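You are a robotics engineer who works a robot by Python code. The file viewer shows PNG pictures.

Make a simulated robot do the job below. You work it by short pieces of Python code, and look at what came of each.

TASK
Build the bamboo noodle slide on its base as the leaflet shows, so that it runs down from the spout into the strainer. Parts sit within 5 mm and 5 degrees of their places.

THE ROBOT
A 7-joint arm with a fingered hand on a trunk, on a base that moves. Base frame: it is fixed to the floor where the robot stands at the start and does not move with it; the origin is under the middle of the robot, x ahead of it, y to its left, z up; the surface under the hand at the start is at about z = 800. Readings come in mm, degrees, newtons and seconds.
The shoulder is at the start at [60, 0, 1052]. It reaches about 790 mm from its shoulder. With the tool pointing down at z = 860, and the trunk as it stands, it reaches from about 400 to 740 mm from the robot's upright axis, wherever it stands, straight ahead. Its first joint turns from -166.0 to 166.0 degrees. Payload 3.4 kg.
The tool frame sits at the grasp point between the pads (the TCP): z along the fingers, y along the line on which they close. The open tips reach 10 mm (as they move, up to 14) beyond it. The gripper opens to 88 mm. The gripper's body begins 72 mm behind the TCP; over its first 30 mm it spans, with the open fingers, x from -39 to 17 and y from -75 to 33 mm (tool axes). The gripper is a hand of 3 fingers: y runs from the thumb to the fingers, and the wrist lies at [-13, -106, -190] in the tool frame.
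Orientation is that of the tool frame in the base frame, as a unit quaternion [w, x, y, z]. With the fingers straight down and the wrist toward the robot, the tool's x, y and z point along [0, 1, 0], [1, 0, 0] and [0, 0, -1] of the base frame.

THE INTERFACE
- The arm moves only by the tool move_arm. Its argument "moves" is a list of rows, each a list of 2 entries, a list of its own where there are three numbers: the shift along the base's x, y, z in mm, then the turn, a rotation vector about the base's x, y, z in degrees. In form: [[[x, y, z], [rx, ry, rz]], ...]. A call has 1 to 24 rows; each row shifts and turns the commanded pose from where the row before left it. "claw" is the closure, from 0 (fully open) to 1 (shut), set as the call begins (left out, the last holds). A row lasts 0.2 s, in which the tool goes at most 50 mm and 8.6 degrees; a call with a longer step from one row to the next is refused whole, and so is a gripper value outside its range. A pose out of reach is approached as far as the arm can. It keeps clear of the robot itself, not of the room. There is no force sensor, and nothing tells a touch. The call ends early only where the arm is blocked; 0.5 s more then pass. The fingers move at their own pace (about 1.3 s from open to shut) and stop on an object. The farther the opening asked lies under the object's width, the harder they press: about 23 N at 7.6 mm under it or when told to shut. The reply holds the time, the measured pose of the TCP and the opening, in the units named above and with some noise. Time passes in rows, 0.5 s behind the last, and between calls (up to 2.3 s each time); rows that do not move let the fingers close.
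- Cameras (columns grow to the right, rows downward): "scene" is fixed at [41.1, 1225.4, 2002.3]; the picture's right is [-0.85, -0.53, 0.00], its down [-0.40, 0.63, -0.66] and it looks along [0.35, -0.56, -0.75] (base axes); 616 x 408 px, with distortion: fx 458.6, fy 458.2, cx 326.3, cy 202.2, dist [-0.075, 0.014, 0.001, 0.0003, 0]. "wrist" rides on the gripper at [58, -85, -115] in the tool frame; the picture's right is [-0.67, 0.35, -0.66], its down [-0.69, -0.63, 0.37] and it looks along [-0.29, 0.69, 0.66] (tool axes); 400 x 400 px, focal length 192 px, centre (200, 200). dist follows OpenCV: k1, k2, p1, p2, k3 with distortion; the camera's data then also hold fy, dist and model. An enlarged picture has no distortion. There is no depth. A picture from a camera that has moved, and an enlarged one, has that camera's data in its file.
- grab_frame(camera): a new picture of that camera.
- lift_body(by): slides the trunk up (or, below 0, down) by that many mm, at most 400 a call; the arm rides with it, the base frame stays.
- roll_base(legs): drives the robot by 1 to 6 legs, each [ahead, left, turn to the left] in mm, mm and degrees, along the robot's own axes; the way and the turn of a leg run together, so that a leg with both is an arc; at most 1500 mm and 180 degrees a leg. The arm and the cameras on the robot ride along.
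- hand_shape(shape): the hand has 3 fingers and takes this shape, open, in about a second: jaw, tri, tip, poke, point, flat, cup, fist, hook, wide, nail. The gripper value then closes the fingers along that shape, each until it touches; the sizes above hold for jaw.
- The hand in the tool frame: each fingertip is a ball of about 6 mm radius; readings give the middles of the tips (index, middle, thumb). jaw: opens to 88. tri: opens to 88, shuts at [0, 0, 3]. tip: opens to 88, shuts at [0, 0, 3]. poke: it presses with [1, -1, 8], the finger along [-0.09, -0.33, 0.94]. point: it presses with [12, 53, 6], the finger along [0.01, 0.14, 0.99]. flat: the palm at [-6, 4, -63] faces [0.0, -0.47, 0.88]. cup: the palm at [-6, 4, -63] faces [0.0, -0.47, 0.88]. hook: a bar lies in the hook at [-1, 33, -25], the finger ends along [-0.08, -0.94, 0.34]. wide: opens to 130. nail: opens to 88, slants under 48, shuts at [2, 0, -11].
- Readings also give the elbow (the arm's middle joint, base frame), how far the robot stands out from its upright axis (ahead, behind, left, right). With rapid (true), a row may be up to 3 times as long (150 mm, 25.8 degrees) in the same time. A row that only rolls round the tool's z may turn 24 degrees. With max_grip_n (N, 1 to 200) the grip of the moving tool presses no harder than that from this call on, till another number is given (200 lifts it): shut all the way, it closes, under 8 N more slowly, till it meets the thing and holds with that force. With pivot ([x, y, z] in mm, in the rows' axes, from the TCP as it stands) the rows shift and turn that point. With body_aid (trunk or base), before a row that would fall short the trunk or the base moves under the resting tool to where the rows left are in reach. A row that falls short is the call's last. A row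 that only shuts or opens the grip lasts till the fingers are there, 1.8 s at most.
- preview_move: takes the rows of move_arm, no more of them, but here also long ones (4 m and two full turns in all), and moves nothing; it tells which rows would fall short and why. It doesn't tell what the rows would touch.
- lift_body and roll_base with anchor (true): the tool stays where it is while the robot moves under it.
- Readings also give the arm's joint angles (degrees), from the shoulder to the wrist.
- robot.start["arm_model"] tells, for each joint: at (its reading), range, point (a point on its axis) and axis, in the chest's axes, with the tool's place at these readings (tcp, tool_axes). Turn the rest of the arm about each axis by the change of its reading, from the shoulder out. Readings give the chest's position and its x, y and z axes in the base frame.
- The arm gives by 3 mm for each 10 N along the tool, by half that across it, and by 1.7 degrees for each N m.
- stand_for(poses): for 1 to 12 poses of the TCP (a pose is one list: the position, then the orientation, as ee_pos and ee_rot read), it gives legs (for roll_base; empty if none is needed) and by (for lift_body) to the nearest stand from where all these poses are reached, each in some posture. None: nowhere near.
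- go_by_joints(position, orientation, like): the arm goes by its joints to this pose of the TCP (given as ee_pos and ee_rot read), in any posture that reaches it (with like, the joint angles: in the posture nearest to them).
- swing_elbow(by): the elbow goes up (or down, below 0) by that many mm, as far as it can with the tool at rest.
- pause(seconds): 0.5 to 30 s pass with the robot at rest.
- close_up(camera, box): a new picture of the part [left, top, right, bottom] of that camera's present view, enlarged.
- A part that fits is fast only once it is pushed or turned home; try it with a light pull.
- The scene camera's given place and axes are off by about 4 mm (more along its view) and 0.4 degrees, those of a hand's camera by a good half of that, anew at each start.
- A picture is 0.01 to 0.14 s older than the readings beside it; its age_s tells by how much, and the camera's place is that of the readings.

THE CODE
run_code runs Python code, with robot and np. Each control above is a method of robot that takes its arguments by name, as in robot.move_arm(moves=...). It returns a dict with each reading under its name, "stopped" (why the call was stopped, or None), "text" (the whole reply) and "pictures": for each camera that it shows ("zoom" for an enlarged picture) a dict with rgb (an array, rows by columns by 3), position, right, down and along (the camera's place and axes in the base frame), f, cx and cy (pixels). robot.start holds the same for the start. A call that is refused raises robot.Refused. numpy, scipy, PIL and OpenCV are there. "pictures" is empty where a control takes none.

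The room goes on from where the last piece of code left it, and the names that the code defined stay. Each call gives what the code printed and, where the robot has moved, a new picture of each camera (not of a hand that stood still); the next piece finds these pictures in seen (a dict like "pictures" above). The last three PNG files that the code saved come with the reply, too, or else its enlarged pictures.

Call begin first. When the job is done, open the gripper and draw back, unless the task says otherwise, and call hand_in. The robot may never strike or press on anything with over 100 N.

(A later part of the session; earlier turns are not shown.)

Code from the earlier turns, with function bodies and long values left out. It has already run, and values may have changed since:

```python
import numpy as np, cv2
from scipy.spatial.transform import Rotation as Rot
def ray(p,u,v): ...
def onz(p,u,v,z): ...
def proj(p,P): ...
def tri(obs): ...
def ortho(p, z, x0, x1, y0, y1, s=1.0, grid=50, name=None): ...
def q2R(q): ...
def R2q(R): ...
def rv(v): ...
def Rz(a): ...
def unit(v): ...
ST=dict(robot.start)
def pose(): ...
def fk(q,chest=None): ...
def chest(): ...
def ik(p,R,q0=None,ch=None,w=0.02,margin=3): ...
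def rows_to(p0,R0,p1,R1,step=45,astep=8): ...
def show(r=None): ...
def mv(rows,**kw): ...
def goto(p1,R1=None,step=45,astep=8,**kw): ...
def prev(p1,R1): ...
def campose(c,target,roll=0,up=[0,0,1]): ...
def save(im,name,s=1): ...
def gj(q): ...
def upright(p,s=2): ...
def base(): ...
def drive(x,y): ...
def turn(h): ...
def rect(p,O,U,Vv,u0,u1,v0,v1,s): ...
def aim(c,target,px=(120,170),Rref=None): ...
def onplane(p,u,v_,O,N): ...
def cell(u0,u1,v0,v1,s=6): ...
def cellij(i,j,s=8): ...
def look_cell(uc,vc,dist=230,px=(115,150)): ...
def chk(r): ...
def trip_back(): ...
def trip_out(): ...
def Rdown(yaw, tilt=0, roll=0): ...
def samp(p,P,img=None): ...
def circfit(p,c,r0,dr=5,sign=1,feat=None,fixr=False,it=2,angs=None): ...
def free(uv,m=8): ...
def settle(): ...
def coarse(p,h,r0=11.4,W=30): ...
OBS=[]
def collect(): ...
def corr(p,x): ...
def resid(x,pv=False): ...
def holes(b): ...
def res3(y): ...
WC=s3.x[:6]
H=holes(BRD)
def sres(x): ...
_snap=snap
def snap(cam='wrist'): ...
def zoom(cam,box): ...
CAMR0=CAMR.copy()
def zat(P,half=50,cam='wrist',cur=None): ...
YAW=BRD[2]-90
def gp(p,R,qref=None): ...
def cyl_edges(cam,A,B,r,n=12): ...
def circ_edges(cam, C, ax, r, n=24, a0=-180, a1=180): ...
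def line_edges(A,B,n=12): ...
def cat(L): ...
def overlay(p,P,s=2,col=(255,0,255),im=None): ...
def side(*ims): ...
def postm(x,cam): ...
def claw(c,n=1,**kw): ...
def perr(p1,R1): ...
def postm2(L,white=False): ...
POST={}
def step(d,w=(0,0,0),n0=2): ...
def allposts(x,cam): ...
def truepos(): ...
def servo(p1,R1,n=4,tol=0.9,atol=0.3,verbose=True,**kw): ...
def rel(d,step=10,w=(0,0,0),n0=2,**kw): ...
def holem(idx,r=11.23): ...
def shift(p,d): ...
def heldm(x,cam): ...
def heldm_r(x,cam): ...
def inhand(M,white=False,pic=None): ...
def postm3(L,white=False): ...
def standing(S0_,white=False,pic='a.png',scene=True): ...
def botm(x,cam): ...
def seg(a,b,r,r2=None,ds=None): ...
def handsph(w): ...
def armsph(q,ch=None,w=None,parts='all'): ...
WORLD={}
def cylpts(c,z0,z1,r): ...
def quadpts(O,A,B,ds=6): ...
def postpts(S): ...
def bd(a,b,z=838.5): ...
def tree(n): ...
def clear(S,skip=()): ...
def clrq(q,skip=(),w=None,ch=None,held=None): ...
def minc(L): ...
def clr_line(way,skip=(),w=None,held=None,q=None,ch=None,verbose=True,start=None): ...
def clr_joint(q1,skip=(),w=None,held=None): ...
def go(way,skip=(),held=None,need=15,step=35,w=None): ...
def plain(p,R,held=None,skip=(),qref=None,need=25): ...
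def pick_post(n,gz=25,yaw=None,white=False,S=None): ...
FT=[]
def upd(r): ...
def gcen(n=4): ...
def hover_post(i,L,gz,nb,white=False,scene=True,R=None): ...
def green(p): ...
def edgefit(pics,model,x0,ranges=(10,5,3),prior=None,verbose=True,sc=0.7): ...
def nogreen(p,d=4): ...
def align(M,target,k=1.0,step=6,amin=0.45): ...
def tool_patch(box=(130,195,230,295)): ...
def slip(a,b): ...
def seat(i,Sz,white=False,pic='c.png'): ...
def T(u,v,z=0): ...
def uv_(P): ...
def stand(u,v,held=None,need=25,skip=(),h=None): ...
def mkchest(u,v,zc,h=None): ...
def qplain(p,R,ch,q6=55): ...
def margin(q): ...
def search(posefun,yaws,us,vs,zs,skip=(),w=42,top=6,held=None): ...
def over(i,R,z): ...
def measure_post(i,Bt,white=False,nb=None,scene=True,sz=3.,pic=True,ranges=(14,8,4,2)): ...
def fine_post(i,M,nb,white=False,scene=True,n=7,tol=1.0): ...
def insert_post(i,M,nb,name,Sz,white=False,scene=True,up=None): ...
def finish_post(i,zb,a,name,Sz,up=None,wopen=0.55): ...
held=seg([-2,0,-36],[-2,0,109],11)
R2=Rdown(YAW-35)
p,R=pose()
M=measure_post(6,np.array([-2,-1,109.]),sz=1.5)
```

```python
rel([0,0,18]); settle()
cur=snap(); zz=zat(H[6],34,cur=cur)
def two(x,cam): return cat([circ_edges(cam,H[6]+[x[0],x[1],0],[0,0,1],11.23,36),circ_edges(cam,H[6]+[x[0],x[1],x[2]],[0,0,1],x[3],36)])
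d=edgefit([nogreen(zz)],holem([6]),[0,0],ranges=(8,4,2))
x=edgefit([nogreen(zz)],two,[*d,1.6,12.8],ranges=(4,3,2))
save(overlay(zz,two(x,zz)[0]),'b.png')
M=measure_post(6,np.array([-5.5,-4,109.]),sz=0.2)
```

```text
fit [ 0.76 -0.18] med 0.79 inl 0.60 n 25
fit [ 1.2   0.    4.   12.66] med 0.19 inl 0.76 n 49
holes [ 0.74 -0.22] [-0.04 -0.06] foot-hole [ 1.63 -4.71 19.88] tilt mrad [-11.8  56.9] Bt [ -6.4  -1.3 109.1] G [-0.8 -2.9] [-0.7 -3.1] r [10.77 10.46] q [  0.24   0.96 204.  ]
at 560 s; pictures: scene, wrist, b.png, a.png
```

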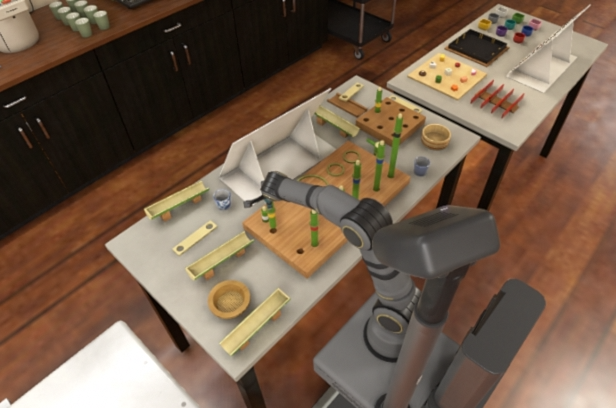

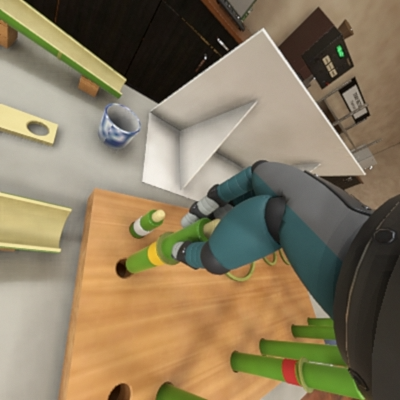

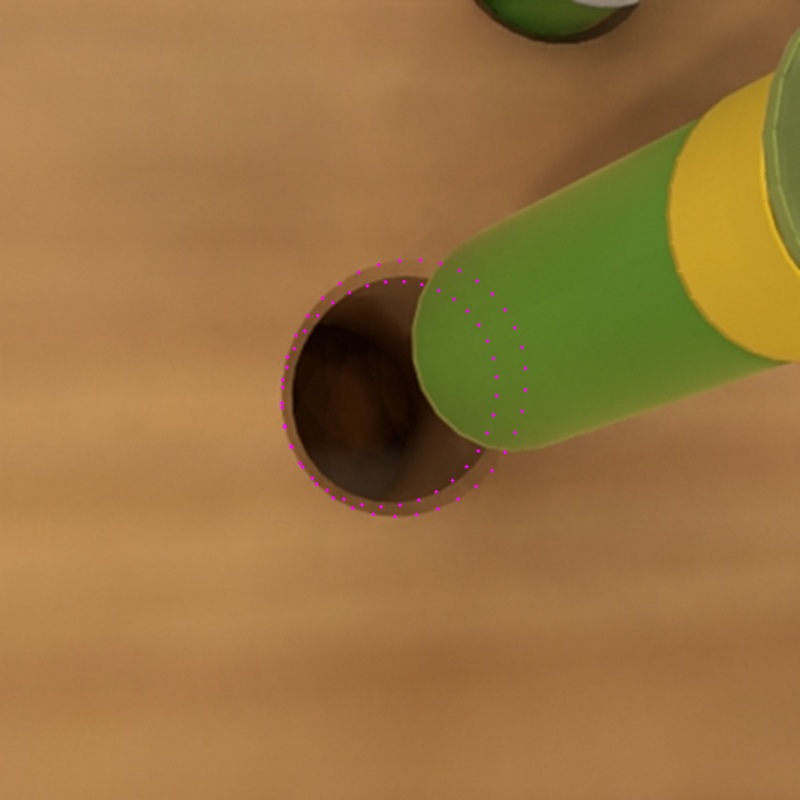

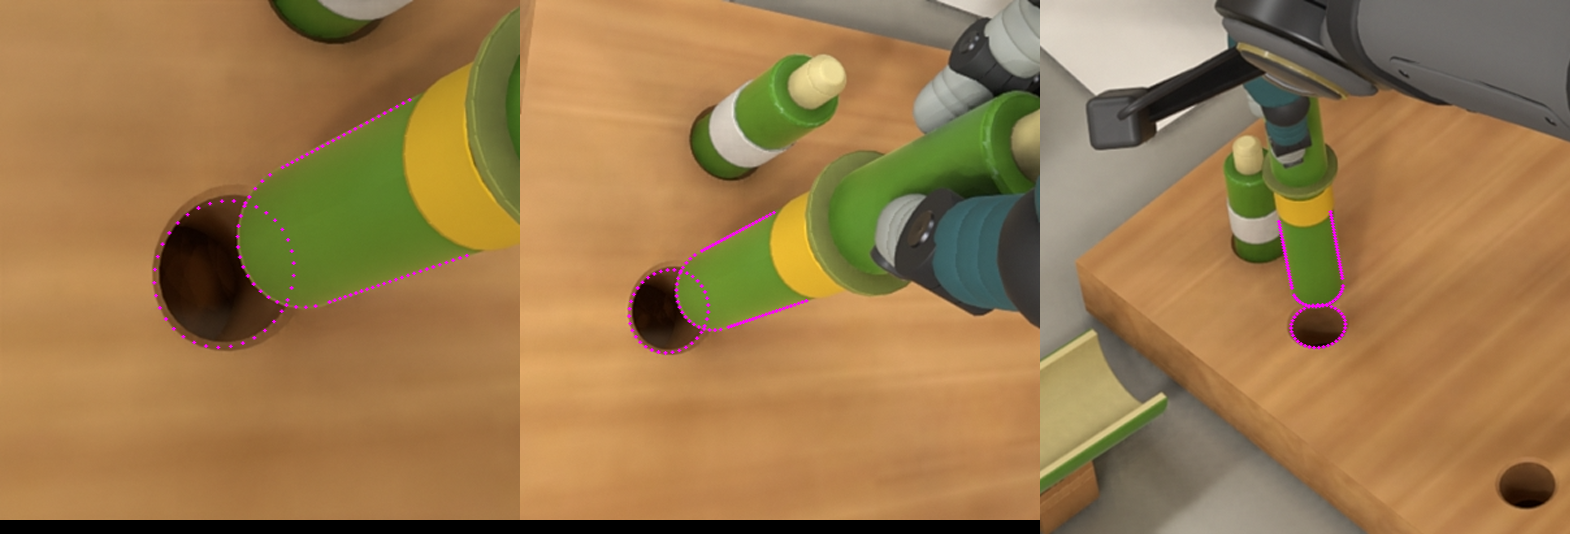

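```python
def holefit(p,idx,W=2.5,prior=1.2):
    im=cv2.GaussianBlur(np.log(p['rgb'][...,0].astype(np.float32)+12),(0,0),0.7); mask=nogreen(p,4 if p['f']<2000 else 2)['mask'].astype(np.float32)
    th=np.radians(np.arange(0,360,6)); U=np.c_[np.cos(th),np.sin(th),0*th]
    px=np.linalg.norm(H[idx[0]]-p['position'])/p['f']; dr=max(0.2,px*0.9)
    def score(D):
        s=0
        for i in idx:
            for r,dz,w in((11.23,0,1.),(12.8,1.55,0.7)):
                C=H[i]+[0,0,dz]+np.c_[D,np.zeros(len(D))]
                P=C[:,None]+U*r
                g=samp(p,P+U*dr,im)-samp(p,P-U*dr,im)
                s=s+w*(np.sqrt(np.clip(g,0,None)+.002)*samp(p,P,mask)).sum(1)
        return s
    g=np.arange(-W,W+.01,0.15); D=np.stack(np.meshgrid(g,g),-1).reshape(-1,2); s=score(D); d=D[(s/s.max()-0.01*(D**2).sum(1)/prior**2).argmax()]
    g=np.arange(-.2,.21,0.04); D=d+np.stack(np.meshgrid(g,g),-1).reshape(-1,2); return D[score(D).argmax()]
d=holefit(zz,[6]); print(d); save(overlay(zz,two([*d,1.55,12.8],zz)[0]),'b.png')
def foot_in_hand(Bt):
    p,R=pose(); cur=snap(); Zb=green(zat(p+R@Bt*0.7,45,cur=cur))
    def m(x,cam):
        G=p+R@np.array([x[2],x[3],3.]); B=p+R@np.r_[x[:2],Bt[2]]; ax=unit(G-B)
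        return cat([cyl_edges(cam,B+ax*3,B+ax*max(32,Bt[2]-60),10.7,24),circ_edges(cam,B+ax*1,ax,10.7,20,-80,80)])
    return edgefit([Zb],m,np.r_[Bt[:2],gcen()],ranges=(14,8,4,2),prior=[10,10,.4,.4],verbose=False)
Bt=np.array([-6,-2,109.])
for d_,w_ in (([0,0,0],[0,0,0]),([0,3,0],[0,0,0]),([0,0,0],[1.3,0,0]),([0,0,0],[1.3,0,0]),([2,0,0],[0,0,0]),([0,0,3],[0,0,0])):
    rel(d_,6,w_); settle(); print(d_,w_,foot_in_hand(Bt).round(2),ST['grip_width'],pose()[1][:,2].round(3))
```

```text
[ 1.44 -1.04]
[0, 0, 0] [0, 0, 0] [-6.42 -1.32 -0.47 -3.26] 12.0 [ 0.038 -0.008 -0.999]
[0, 3, 0] [0, 0, 0] [-7.55 -3.52 -1.99 -4.08] 12.0 [ 0.038 -0.008 -0.999]
[0, 0, 0] [1.3, 0, 0] [-5.23 -4.24 -0.87 -3.46] 12.0 [ 0.04   0.008 -0.999]
[0, 0, 0] [1.3, 0, 0] [-6.12 -3.98 -2.17 -4.22] 9.1 [ 0.039  0.036 -0.999]
[2, 0, 0] [0, 0, 0] [-4.3  -1.81 -0.83 -3.01] 9.8 [ 0.039  0.036 -0.999]
[0, 0, 3] [0, 0, 0] [-5.89 -2.46 -1.91 -3.46] 9.8 [ 0.039  0.036 -0.999]
at 568 s; pictures: scene, wrist, b.png
```

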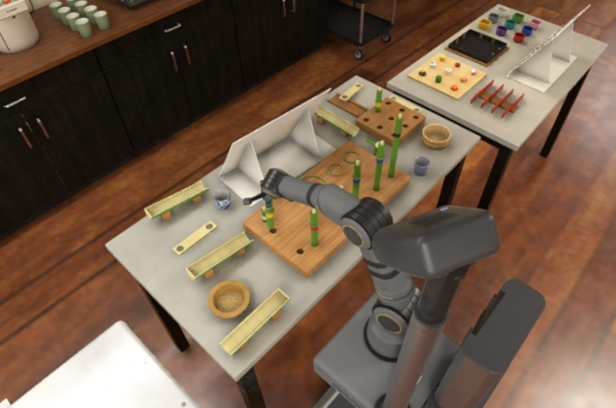

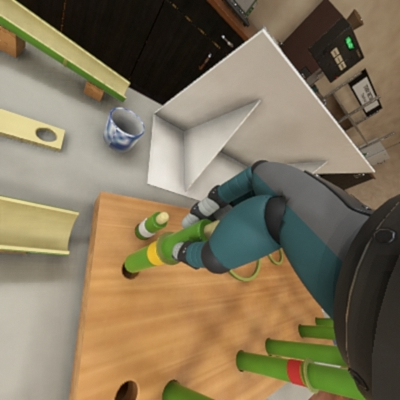

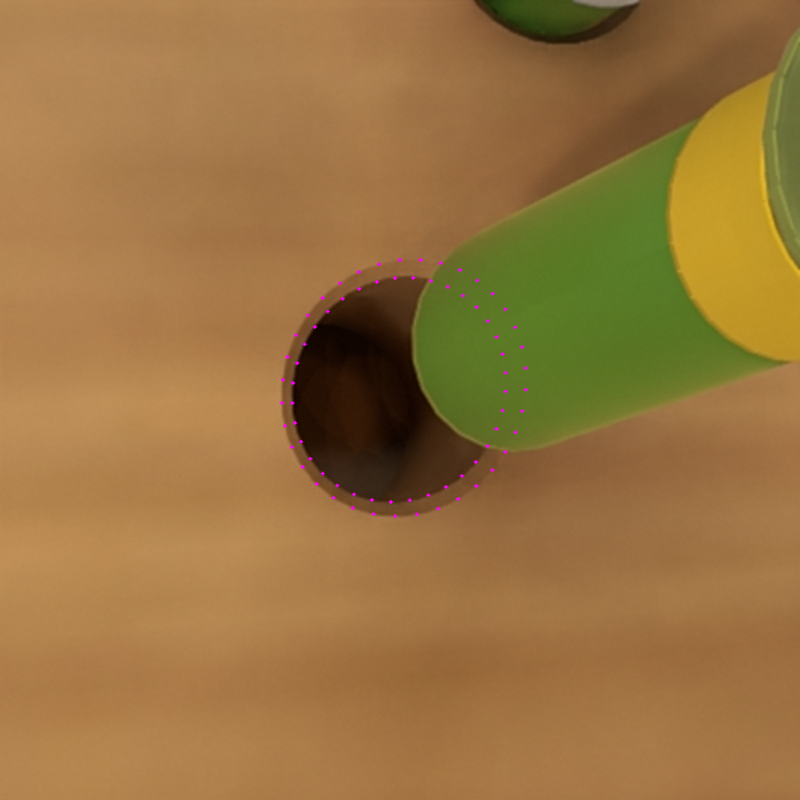

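```python
a=tool_patch()
for d_ in ([0,0,0],[0,2,0],[2,0,0],[0,-2,0],[-2,0,0]):
    rel(d_,6); settle(); p,R=pose(); c=_snap('wrist'); C=np.stack([c['right'],c['down'],c['along']],1)
    b=tool_patch()
    print(d_,(R.T@(c['position']-p)).round(2),np.degrees(Rot.from_matrix(R.T@C@CAMR0.T).as_rotvec()).round(2),slip(a,b),foot_in_hand(Bt).round(2))
save(side(a,b),'a.png',2)
```

```text
[0, 0, 0] [  57.26  -83.98 -116.46] [ 0.02 -0.01 -0.12] (0, 0, 1.0) [-5.95 -2.54 -1.95 -3.51]
[0, 2, 0] [  58.32  -84.75 -116.11] [ 0.04  0.06 -0.24] (0, 0, 1.0) [-4.27 -3.43 -1.41 -3.21]
[2, 0, 0] [  57.81  -85.11 -115.74] [ 0.04  0.03 -0.17] (0, 0, 0.96) [-7.15 -2.66 -1.93 -3.5 ]
[0, -2, 0] [  59.37  -83.96 -116.15] [ 0.11  0.09 -0.24] (2, 0, 0.99) [-4.84 -1.77 -0.76 -2.61]
[-2, 0, 0] [  57.89  -85.11 -117.23] [-0.01  0.04 -0.25] (2, 0, 0.99) [-6.88 -2.06 -1.91 -3.36]
at 574 s; pictures: scene, wrist, a.png
```

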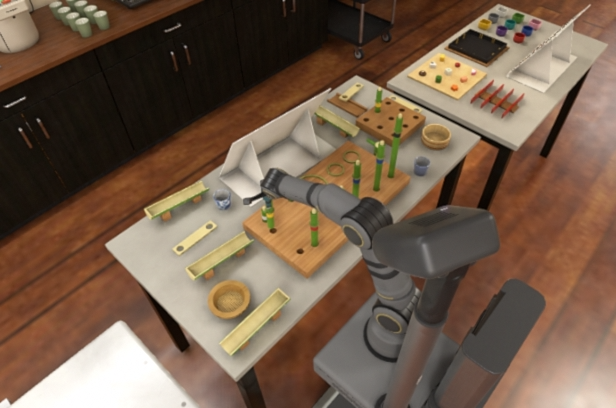

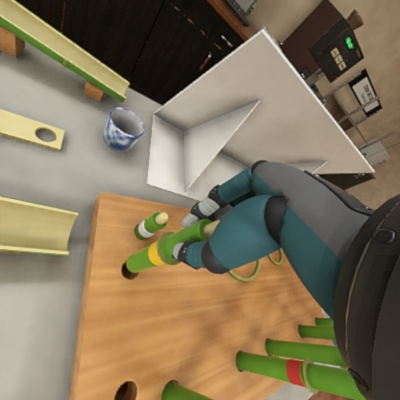

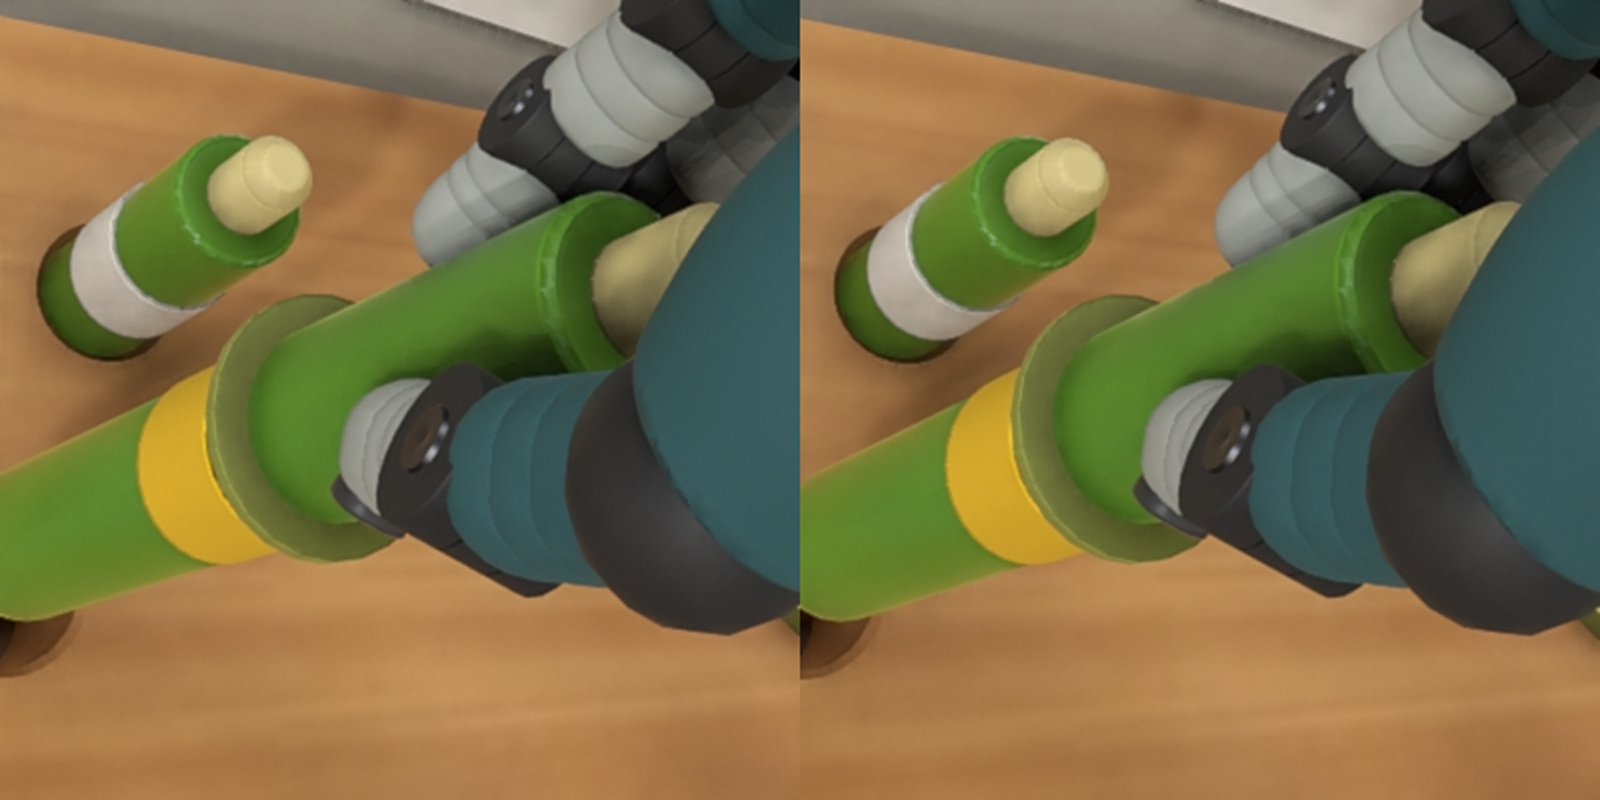

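```python
A_=[];B_=[];seenv=set()
for zz_,i,uv,rr,nv,(p,R) in OBS:
    if nv in seenv: continue
    seenv.add(nv); C=np.stack([zz_['right'],zz_['down'],zz_['along']],1); A_.append(R.T@(zz_['position']-p)); B_.append(Rot.from_matrix(R.T@C@CAMR0.T).as_rotvec())
print(np.mean(A_,0),np.std(A_,0),np.degrees(np.mean(B_,0)),np.degrees(np.std(B_,0)))
U_,_,Vt_=np.linalg.svd(Rot.from_rotvec(np.mean(B_,0)).as_matrix()@CAMR0); Cn=U_@Vt_; pn=np.mean(A_,0)
CAMp=pn+Cn@WC[:3]; CAMR=Cn@rv(WC[3:])
def tool_of(cam):
    C=np.stack([cam['right'],cam['down'],cam['along']],1); R=C@CAMR.T; return cam['position']-R@CAMp,R
def measure_post(i,Bt,white=False,nb=None,scene=True,sz=3.,pic=True,ranges=(14,8,4,2)):
    cur=snap(); p,R=tool_of(cur); G0=gcen(); Bg=p+R@Bt; idx=[i]+([] if nb is None else nb)
    d=np.linalg.norm(H[i]-cur['position'])
    uv=proj(cur,np.vstack([H[idx],Bg])); c=(uv.min(0)+uv.max(0))/2; half=max(34,(uv.max(0)-uv.min(0)).max()/2+22*192/d*1.3); c=np.clip(c,half,400-half)
    Za=zoom('wrist',[c[0]-half,c[1]-half,c[0]+half,c[1]+half]); Zb=zat(Bg*0.6+p*0.4,float(np.clip(50*400/d,45,60)),cur=cur)
    da=holefit(Za,idx); pics=[green(shift(Za,da)),green(shift(Zb,da))]; dc=[0,0]
    if scene:
        Zc=zat(H[i]+[0,0,40],34,'scene'); pics.append(green(Zc))
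    p=p-np.r_[da,0]; top=Bt[2]-60 if not white else 32
    def geo(x):
        G=p+R@np.array([x[3],x[4],3.]); B=p+R@x[:3]; return B,unit(G-B)
    def m(x,cam):
        B,ax=geo(x); r=x[5] if cam['f']<2000 else x[6]
        if cam['f']>2000: B=B+x[7:10]
        return cat([cyl_edges(cam,B+ax*3,B+ax*top,r,24 if not white else 12),circ_edges(cam,B+ax*1,ax,r,20,-80,80)])
    x=edgefit(pics,m,np.r_[Bt,G0,10.68,10.4,0,0,0],ranges=ranges,prior=[10,10,sz,.4,.4,.07,.1,.3,.3,.3],verbose=False)
    B,ax=geo(x)
    print('holes',np.round(da,2),'sc',x[7:].round(1),'foot-hole',(B-H[i]).round(2),'tilt mrad',(ax[:2]*1000).round(1),'Bt',x[:3].round(1),'G',x[3:5].round(1),G0.round(1),'r',x[5:7].round(2),'q',np.round(edgefit.q,2))
    if pic:
        ims=[overlay(q,np.vstack([m(x,q)[0],holem(idx)([0,0],q)[0]]),1.3) for q in pics]
        if scene: ims[2]=ims[2][:,130:660]
        save(side(*ims),'a.png')
    return dict(B=B,ax=ax,p=p,R=R,Bt=x[:3],axt=R.T@ax)
def fine_post(i,M,nb,white=False,scene=True,n=7,tol=1.0):
    at=0.025 if white else 0.02
    for k in range(n):
        e=M['B']-H[i]
        if e[2]<8.5 and np.linalg.norm(e[:2])<tol and np.linalg.norm(M['ax'][:2])<at: return M,True
        zt=13 if (e[2]>18 and (np.linalg.norm(e[:2])>3 or np.linalg.norm(M['ax'][:2])>at)) else 6
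        r=align(M,H[i]+[0,0,zt],1.0 if k==0 else 0.7,amin=np.degrees(at)*0.8); assert not r['stopped']; settle()
        M=measure_post(i,M['Bt'],nb=nb,white=white,scene=scene,sz=0.15,ranges=(8,4,2))
    return M,False
M=measure_post(6,np.array([-6,-2.5,109.]),sz=0.3)
insert_post(6,M,None,'yelM',940,up=65)
p,R=pose(); go([(p+[0,0,100],R),(T(140,500,1180),Rdown(YAW))]); seat(6,940)
for y in (-60,-45,-30,-15,0,15,30):
    R=Rdown(YAW+y); Hs=handsph(36); Hs=np.c_[Hs[:,:3]@R.T+over(5,R,926),Hs[:,3]]; print(y,clear(Hs))
```

```text
[  58.253  -84.716 -116.252] [0.673 0.685 0.71 ] [ 0.089  0.017 -0.205] [0.081 0.09  0.07 ]
holes [-0.17 -0.7 ] sc [-0.5 -0.1 -0.2] foot-hole [ 3.96  3.34 24.75] tilt mrad [-17.4  -0.8] Bt [ -6.4  -2.3 109.1] G [-2.1 -3.1] [-1.4 -2.9] r [10.77 10.42] q [  0.25   0.98 204.  ]
holes [0.31 0.57] sc [-0.3 -0.1 -0.1] foot-hole [ 1.15  0.09 12.67] tilt mrad [-5.5 -3.7] Bt [ -6.4  -2.4 109.1] G [-2.1 -3.2] [-1.3 -2.9] r [10.76 10.42] q [  0.22   0.98 204.  ]
holes [ 0.5  -1.64] sc [-0.5 -0.  -0.3] foot-hole [-0.93  0.43  6.56] tilt mrad [-6.4 -5. ] Bt [ -6.3  -2.4 109.1] G [-2.3 -3.1] [-1.3 -2.9] r [10.77 10.42] q [  0.24   0.99 204.  ]
holes [ 0.5  -0.74] sc [-0.3 -0.1 -0.1] foot-hole [-0.33 -0.23  4.24] tilt mrad [-5.9 -4. ] Bt [ -6.3  -2.4 109.1] G [-2.3 -3.1] [-1.3 -2.9] r [10.77 10.41] q [  0.24   0.99 204.  ]
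entered? [663.9 553.  941.2] (-2, 0, 0.98)
at [663.7 553.2 924.7] zb 921.2 (2, -1, 0.97) None
at [663.3 553.1 922. ] (1, 0, 0.97) None
claw 0.55 w 39.2 [[4.7, 25.5, 2.6], [-9.7, 26.6, 3.0], [-0.3, -26.9, 3.2]] None
clearance {'arm': (164.3, 'redR'), 'hand': (43.2, 'yelM')} ik err 0.0 q [ 1. 17. -1. 59.  1. 67. -2.]
post 6 shoulder z 939.3 side 0.2 [ 0.35  1.   20.  ]
-60 (7.1, 'redR')
-45 (13.3, 'redR')
-30 (19.8, 'redR')
-15 (22.1, 'redR')
0 (19.6, 'redR')
15 (14.6, 'redR')
30 (8.5, 'redR')
at 590 s; pictures: scene, wrist, a.png, b.png, c.png
```

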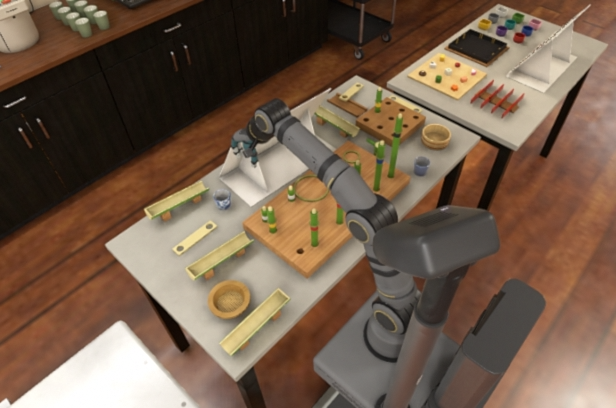

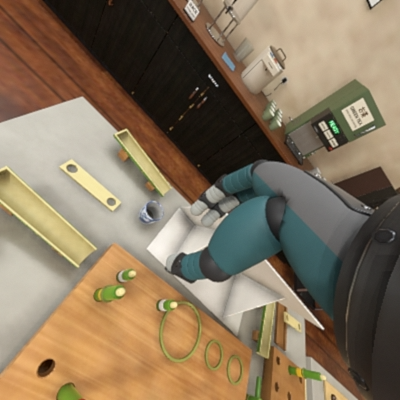

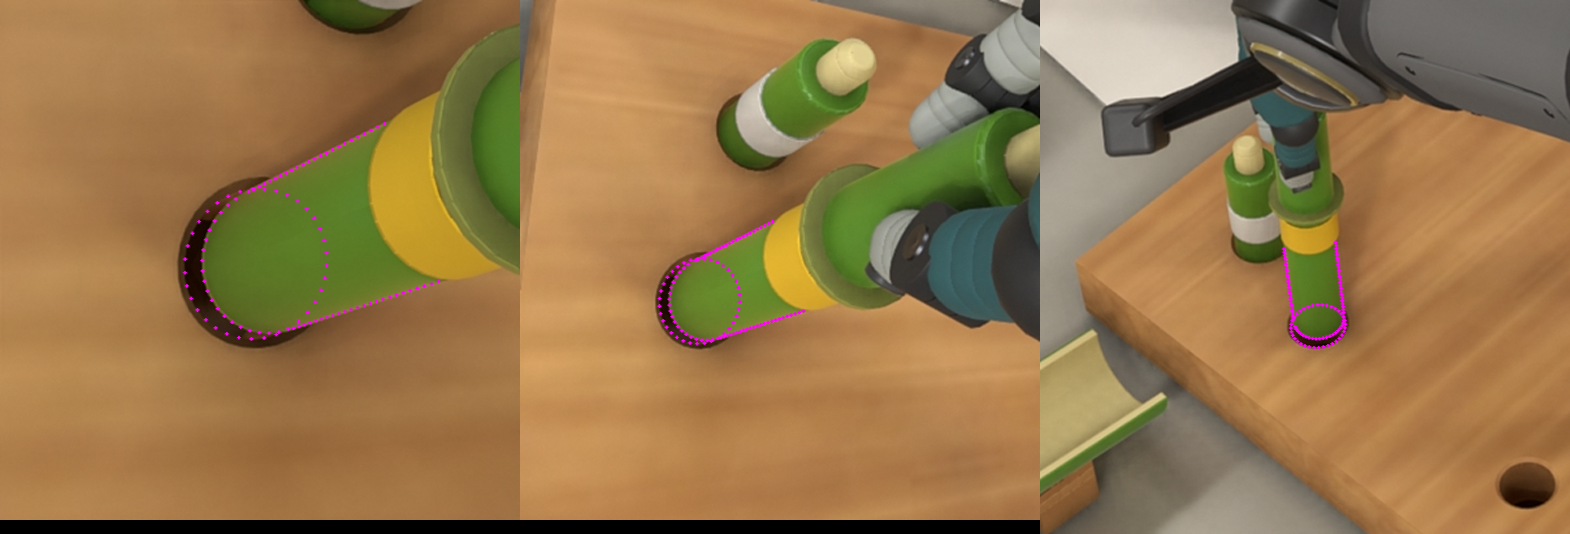

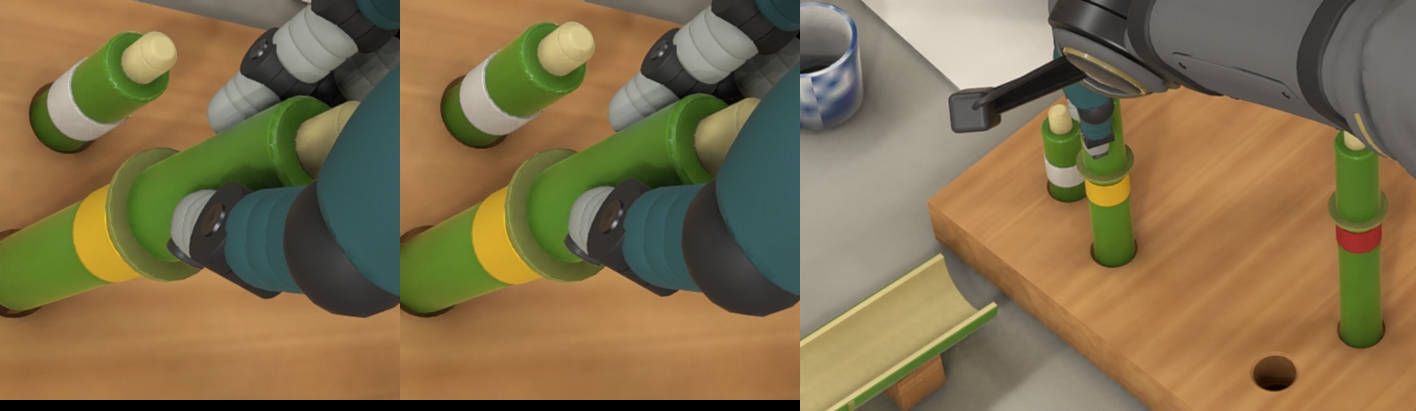

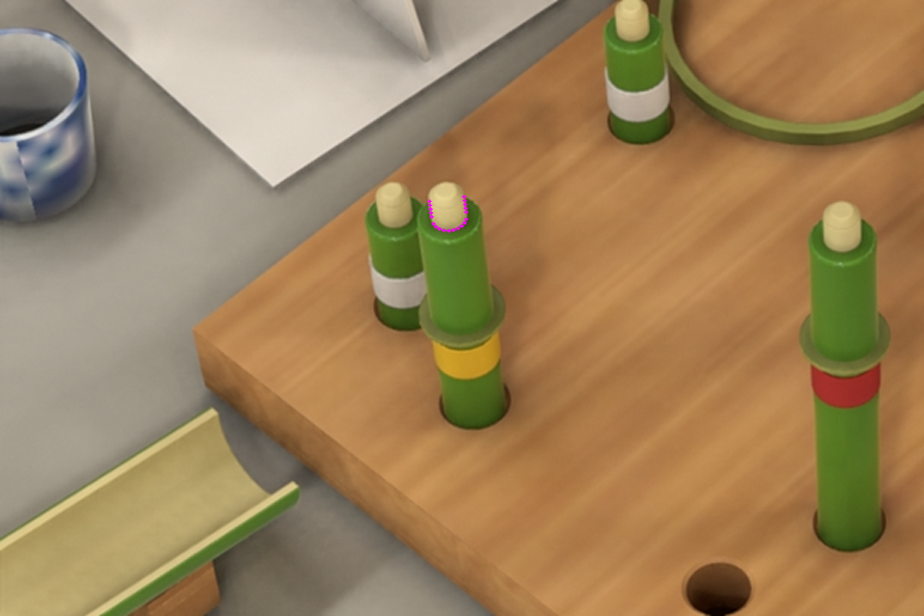

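```python
def pick_post(n,gz=25,yaw=None,white=False,S=None):
    R=Rdown(YAW if yaw is None else yaw); S=POST[n][:3] if S is None else S
    g=S+R[:,0]*2.0-[0,0,gz]
    if ST['grip_width']<36 or ST['grip_width']>48: claw(0.5)
    go([(g+[0,0,gz+45],R)])
    o,q,e=clr_line([(g,R)],skip=(n,)); assert min(v[0] for v in o.values())>8
    servo(g,R,step=12,tol=1.2)
    claw(1.0,2,max_grip_n=12); show()
    f=FT[-1]; assert 23<(f[0,1]+f[1,1])/2-f[2,1]<33
    return g
stand(-412,-165)
R=Rdown(YAW)
go([(T(230,-265,1040),R)])
pick_post('yelF',gz=14,S=np.r_[POST['yelF'][:2],940])
rel([0,0,40],5); rel([0,0,25],10); del WORLD['yelF']
held=seg([-2,0,-30],[-2,0,115],11)
go([(T(200,-265,1060),R),(T(150,-165,1180),R)],held=held)
stand(-500,480,held)
R2=Rdown(YAW-15)
go([(T(50,480,1130),R2),(over(5,R2,1090),R2),(over(5,R2,837+28+115),R2)],held=held,need=12)
settle(); show(); print(clrq(ST['joint angles']))
p,R=pose(); clr_line([(p-[0,0,55],R)],skip=('board',))
M=measure_post(5,np.array([-2,-1,115.]),sz=0.7)
```

```text
roll {'arm': (182.8, 'black'), 'hand': (128.6, 'black')}
base [15.1 43.  -9.6] None
clearance {'arm': (203.6, 'black'), 'hand': (74.5, 'yelF')} ik err 0.0 q [ 14.  36.   0.  57.  11.  52. -18.]
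clearance {'arm': (176.3, 'black'), 'hand': (26.1, 'yelF')} ik err 0.0 q [ 13.  46.  -0.  50.  11.  48. -18.]
clearance {'arm': (143.8, 'yelF'), 'hand': (113.6, 'table')} ik err 0.0 q [ 14.  48.   1.  58.  12.  38. -20.]
servo err [ 0.02  0.67 -0.8 ] [ 0.07 -0.09  0.1 ]
claw 1.0 w 15.3 [[6.2, 12.8, 2.0], [-10.3, 12.8, 2.9], [-0.2, -14.0, 2.4]] None
t 600.3 p [ 668.7 -171.4  926.8] z [-0.002 -0.001 -1.   ] y [ 0.986 -0.166 -0.001] grip 15.3 q [13.5, 48.4, 0.9, 57.0, 11.3, 38.8, -19.5] stopped None
clearance {'arm': (186.4, 'black'), 'hand': (188.1, 'black'), 'held': (76.8, 'table')} ik err 0.0 q [ 3. 16.  1. 59.  2. 67. -3.]
roll {'arm': (187.8, 'black'), 'hand': (117.5, 'black'), 'held': (79.6, 'redR')}
base [ 45.4 698.3 -10.1] None
clearance {'arm': (146.8, 'redR'), 'hand': (31.2, 'redR'), 'held': (15.6, 'board')} ik err 0.0 q [ -0.   5.  -4. 112. -14.  28.  21.]
t 614.6 p [542.8 576.  979.3] z [-0.008  0.002 -1.   ] y [ 0.912 -0.411 -0.008] grip 14.8 q [-0.8, 4.9, -4.2, 111.1, -12.8, 28.6, 20.1] stopped None
{'arm': (146.7, 'redR'), 'hand': (31.9, 'redR')}
clearance {'arm': (101.7, 'redR'), 'hand': (21.8, 'redR')} ik err 0.0 q [ -2.  10.  -6. 116. -18.  19.  26.]
holes [0.09 0.27] sc [-0.1  0.  -0. ] foot-hole [ 1.    0.98 27.73] tilt mrad [-5.9 -3.4] Bt [ -0.6   1.1 115.1] G [-1.2 -0.3] [-1.4 -0.3] r [10.71 10.43] q [  0.24   1.   187.  ]
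at 615 s; pictures: scene, wrist, a.png
```

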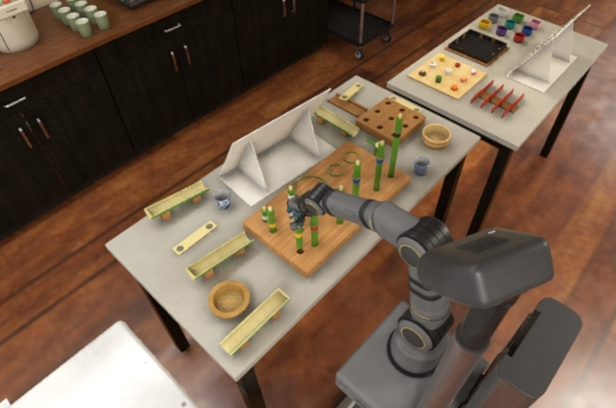

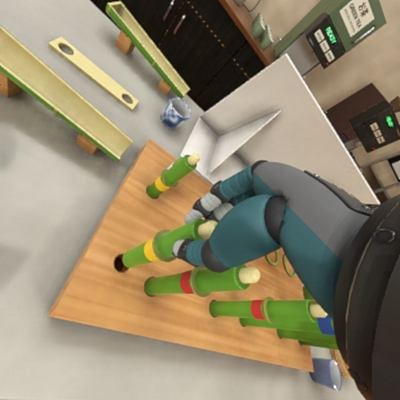

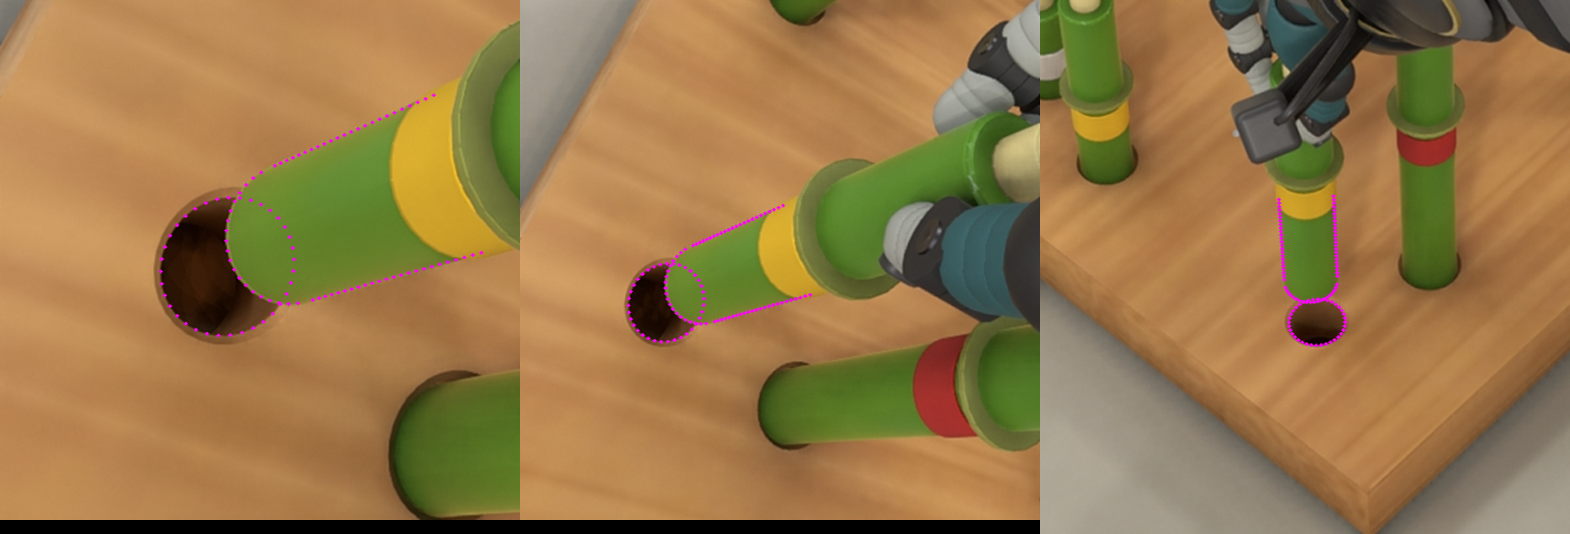

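```python
insert_post(5,M,None,'yelF',940,up=70)
p,R=pose(); go([(p+[0,0,100],R),(T(60,560,1180),Rdown(YAW))],need=10)
stand(-480,750)
for i,zs in enumerate([1100,1044,1044,992,992,940,940,888,888]): seat(i,zs,pic=None)
save(zoom('scene',[230,100,420,280]),'c.png',2)
```

```text
holes [-0.36  0.16] sc [-0.2  0.2 -0.2] foot-hole [0.98 0.04 6.89] tilt mrad [-3.6 -3.7] Bt [ -0.6   1.  115.1] G [-1.2 -0.2] [-1.4 -0.3] r [10.72 10.45] q [  0.05   1.   187.  ]
entered? [541.5 574.6 946. ] (3, 2, 0.97)
at [543.5 574.4 931.4] zb 926.5 (-1, 1, 0.99) None
at [543.1 575.4 925.7] (-1, 0, 0.96) None
claw 0.55 w 37.8 [[5.2, 25.6, 3.5], [-10.1, 25.7, 3.2], [0.5, -26.1, 3.1]] None
clearance {'arm': (175.2, 'redR'), 'hand': (40.1, 'redR')} ik err 0.0 q [-7. 15.  2. 61. -6. 67.  9.]
roll {'arm': (300.2, 'table'), 'hand': (224.2, 'redR')}
base [ 93.1 916.9  -9.8] stopped in leg 1: the robot was blocked (the scanner: something stands in the base's way); the commanded pose is now the measured one
Traceback (most recent call last):
  File "code79", line 4, in <module>
    stand(-480,750)
    ~~~~~^^^^^^^^^^
  File "code58", line 8, in stand
    chk(drive(P[0],P[1])); h=YAW if h is None else h
    ~~~^^^^^^^^^^^^^^^^^^
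  File "code24", line 5, in chk
    assert not r['stopped'], r['stopped']
           ^^^^^^^^^^^^^^^^
AssertionError: stopped in leg 1: the robot was blocked (the scanner: something stands in the base's way); the commanded pose is now the measured one
at 635 s; pictures: scene, wrist, a.png, b.png
```

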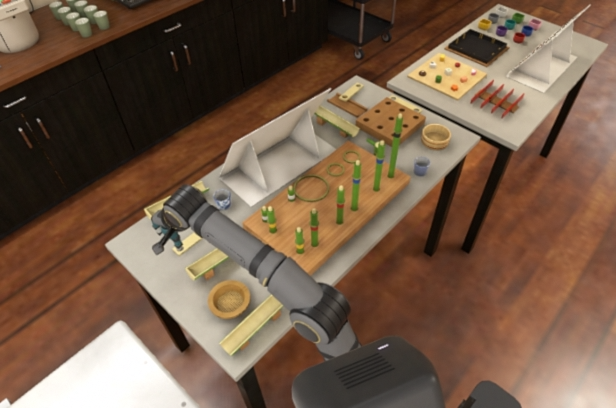

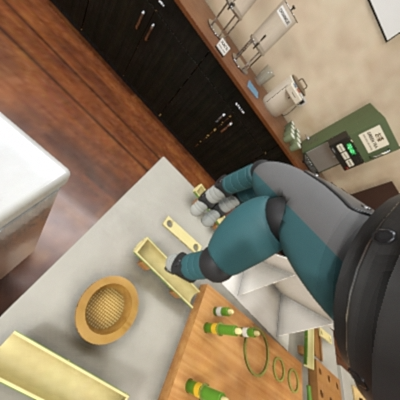

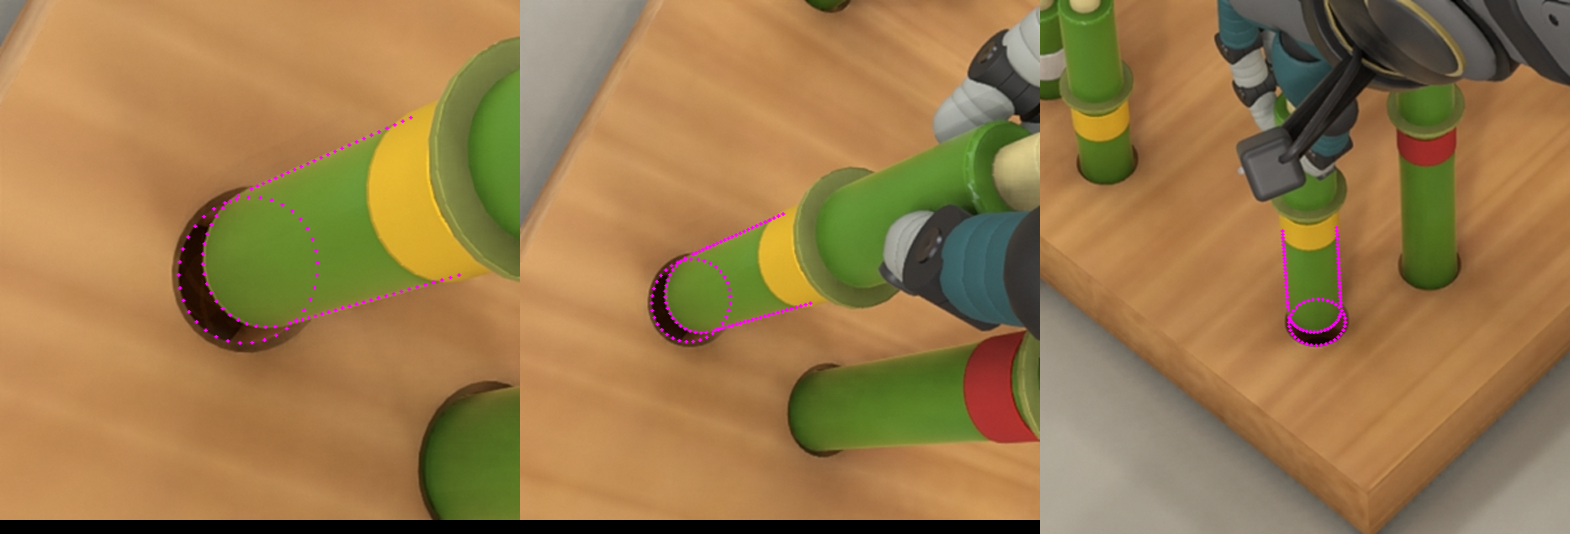

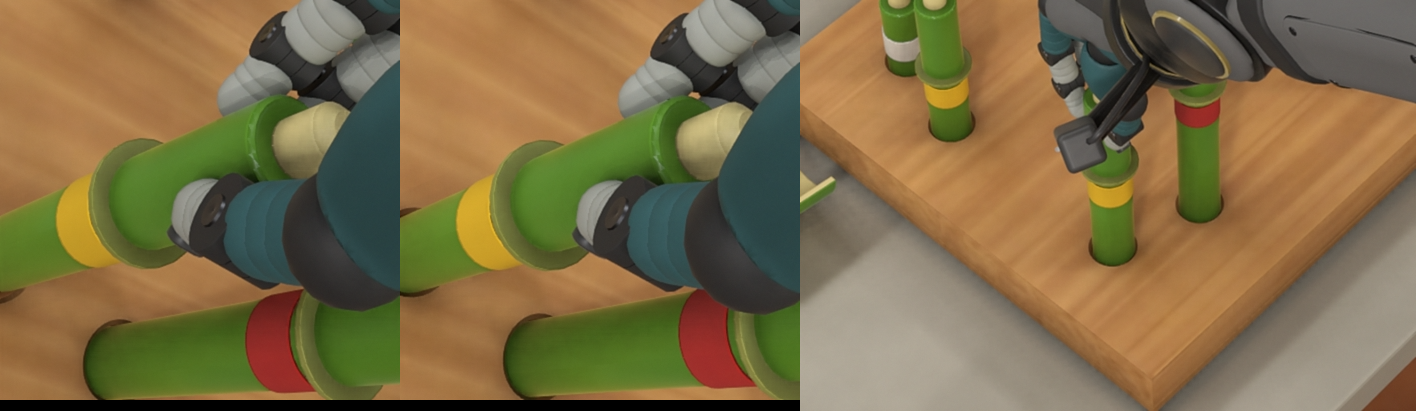

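```python
for i,zs in enumerate([1100,1044,1044,992,992,940,940,888,888]): seat(i,zs,pic=None)
print(uv_(base()))
stand(-400,600)
go([(T(200,600,1060),Rdown(YAW))]); settle(); show()
cur=snap(); E1=cur; Za=zat([890,690,805],45,cur=cur); Zs=zat([890,690,805],34,'scene')
save(side(cv2.resize(Za['rgb'],None,fx=2,fy=2),Zs),'a.png')
```

```text
post 0 shoulder z 1099.8 side -0.3 [ 0.24  0.95 20.  ]
post 1 shoulder z 1043.8 side -0.1 [ 0.24  1.   20.  ]
post 2 shoulder z 1043.7 side 0.0 [ 0.27  1.   20.  ]
post 3 shoulder z 992.0 side -0.1 [ 0.23  1.   20.  ]
post 4 shoulder z 991.6 side -0.3 [ 0.51  0.9  20.  ]
post 5 shoulder z 939.2 side -0.1 [ 0.26  1.   20.  ]
post 6 shoulder z 939.3 side 0.2 [ 0.22  1.   20.  ]
post 7 shoulder z 887.6 side -0.2 [ 0.27  0.95 20.  ]
post 8 shoulder z 887.6 side 0.1 [ 0.21  1.   20.  ]
[-483.47   714.233]
roll {'arm': (241.2, 'table'), 'hand': (298.5, 'yelM')}
base [152.4 795.8 -10.5] None
clearance {'arm': (242.1, 'table'), 'hand': (173.3, 'yelM')} ik err 0.0 q [ 2. 21.  2. 76.  0. 46. -2.]
t 638.8 p [ 749.1  691.9 1061.8] z [ 0.     0.003 -1.   ] y [ 0.986 -0.166 -0.   ] grip 38.0 q [2.3, 21.1, 1.6, 74.8, 0.6, 47.1, -1.7] stopped None
at 639 s; pictures: scene, wrist, a.png
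```

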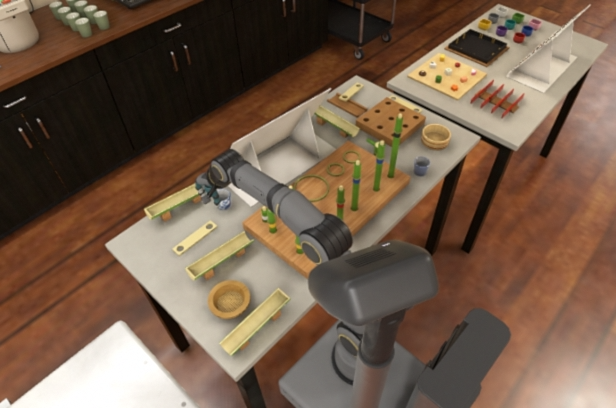

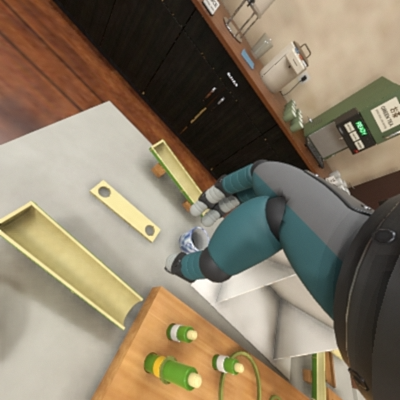

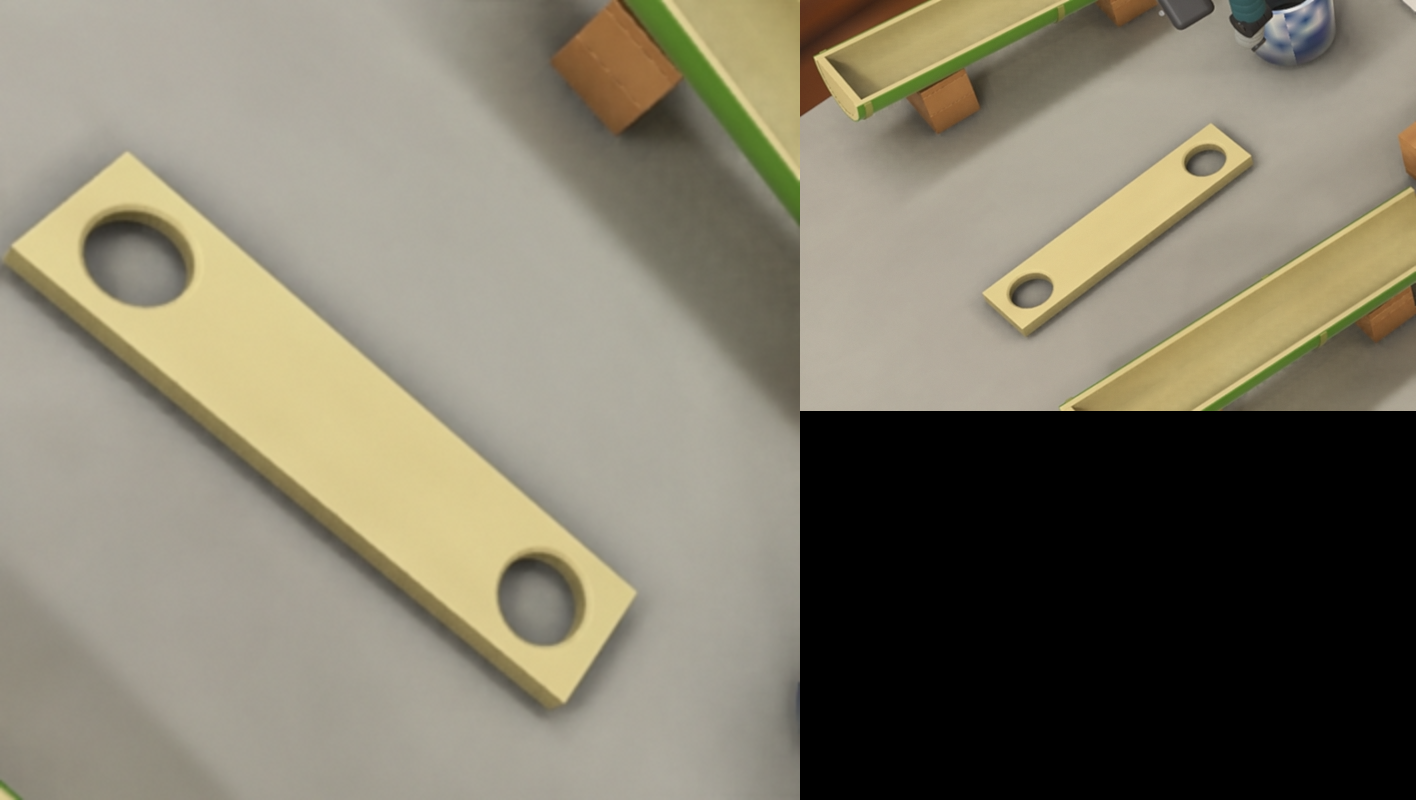

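```python
cs=[tri([(Za,a[0]/2,a[1]/2),(Zs,b[0]-800,b[1])]) for a,b in zip([(128,152),(10,247),(565,703),(636,593)],[(983,293),(1028,328),(1252,156),(1212,124)])]
for c in cs: print(c)
cs=np.array([c[0] for c in cs])
def frame(x):
    # x: centre(3), yaw, pitch (about own y), roll (about own x), degrees
    return np.array(x[:3]), Rz(x[3])@rv([0,x[4],0])@rv([x[5],0,0])
def brace_edges(cam,C,Rb,L,W,t,rh,sp=120,holes=True,mid=0):
    Pw=lambda a,b,c:C+Rb@np.array([a,b,c]); d=Rb.T@(cam['position']-C); o=[]
    for s in(1,-1):
        for a0,a1 in (([-L/2+2,L/2-2],) if not mid else ([-L/2+2,-mid],[mid,L/2-2])):
            n=20 if not mid else 10
            o.append(line_edges(Pw(a0,s*W/2,0),Pw(a1,s*W/2,0),n))
        o.append(line_edges(Pw(s*L/2,-W/2+2,0),Pw(s*L/2,W/2-2,0),8))
        if holes: o.append(circ_edges(cam,Pw(s*sp/2,0,-1.0),Rb[:,2],rh,14,-75,75))
    return o
def bm(x,cam):
    C,Rb=frame(np.r_[x[:4],0,0]); o=brace_edges(cam,C,Rb,x[4],x[5],x[6],x[7],x[8]); d=Rb.T@(cam['position']-C); s=np.sign(d[1])
    o.append(line_edges(C+Rb@[-70,s*x[5]/2,-x[6]],C+Rb@[70,s*x[5]/2,-x[6]],12))
    for k in(1,-1): o.append(circ_edges(cam,C+Rb@[k*x[8]/2,0,-x[6]],Rb[:,2],x[7],10,120,240))
    return cat(o)
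c=cs.mean(0); d=(cs[0]+cs[1])/2-(cs[2]+cs[3])/2
xb=edgefit([Za,Zs],bm,np.r_[c,np.degrees(np.arctan2(d[1],d[0])),np.linalg.norm(d),np.linalg.norm(cs[0]-cs[1]),6,11.8,120],ranges=(5,3,2))
save(side(overlay(Za,bm(xb,Za)[0]),overlay(Zs,bm(xb,Zs)[0],1.3)),'a.png')
```

```text
(array([904.588, 771.943, 807.995]), [0.4, 0.4])
(array([865.484, 777.514, 812.619]), [0.5, 0.5])
(array([841.277, 623.616, 812.816]), [0.6, 0.6])
(array([876.302, 617.863, 812.148]), [0.6, 0.6])
fit [870.35 697.91 814.43  80.76 155.81  35.69   7.05  11.87 118.79] med 0.27 inl 0.84 n 224
at 639 s; pictures: a.png
```

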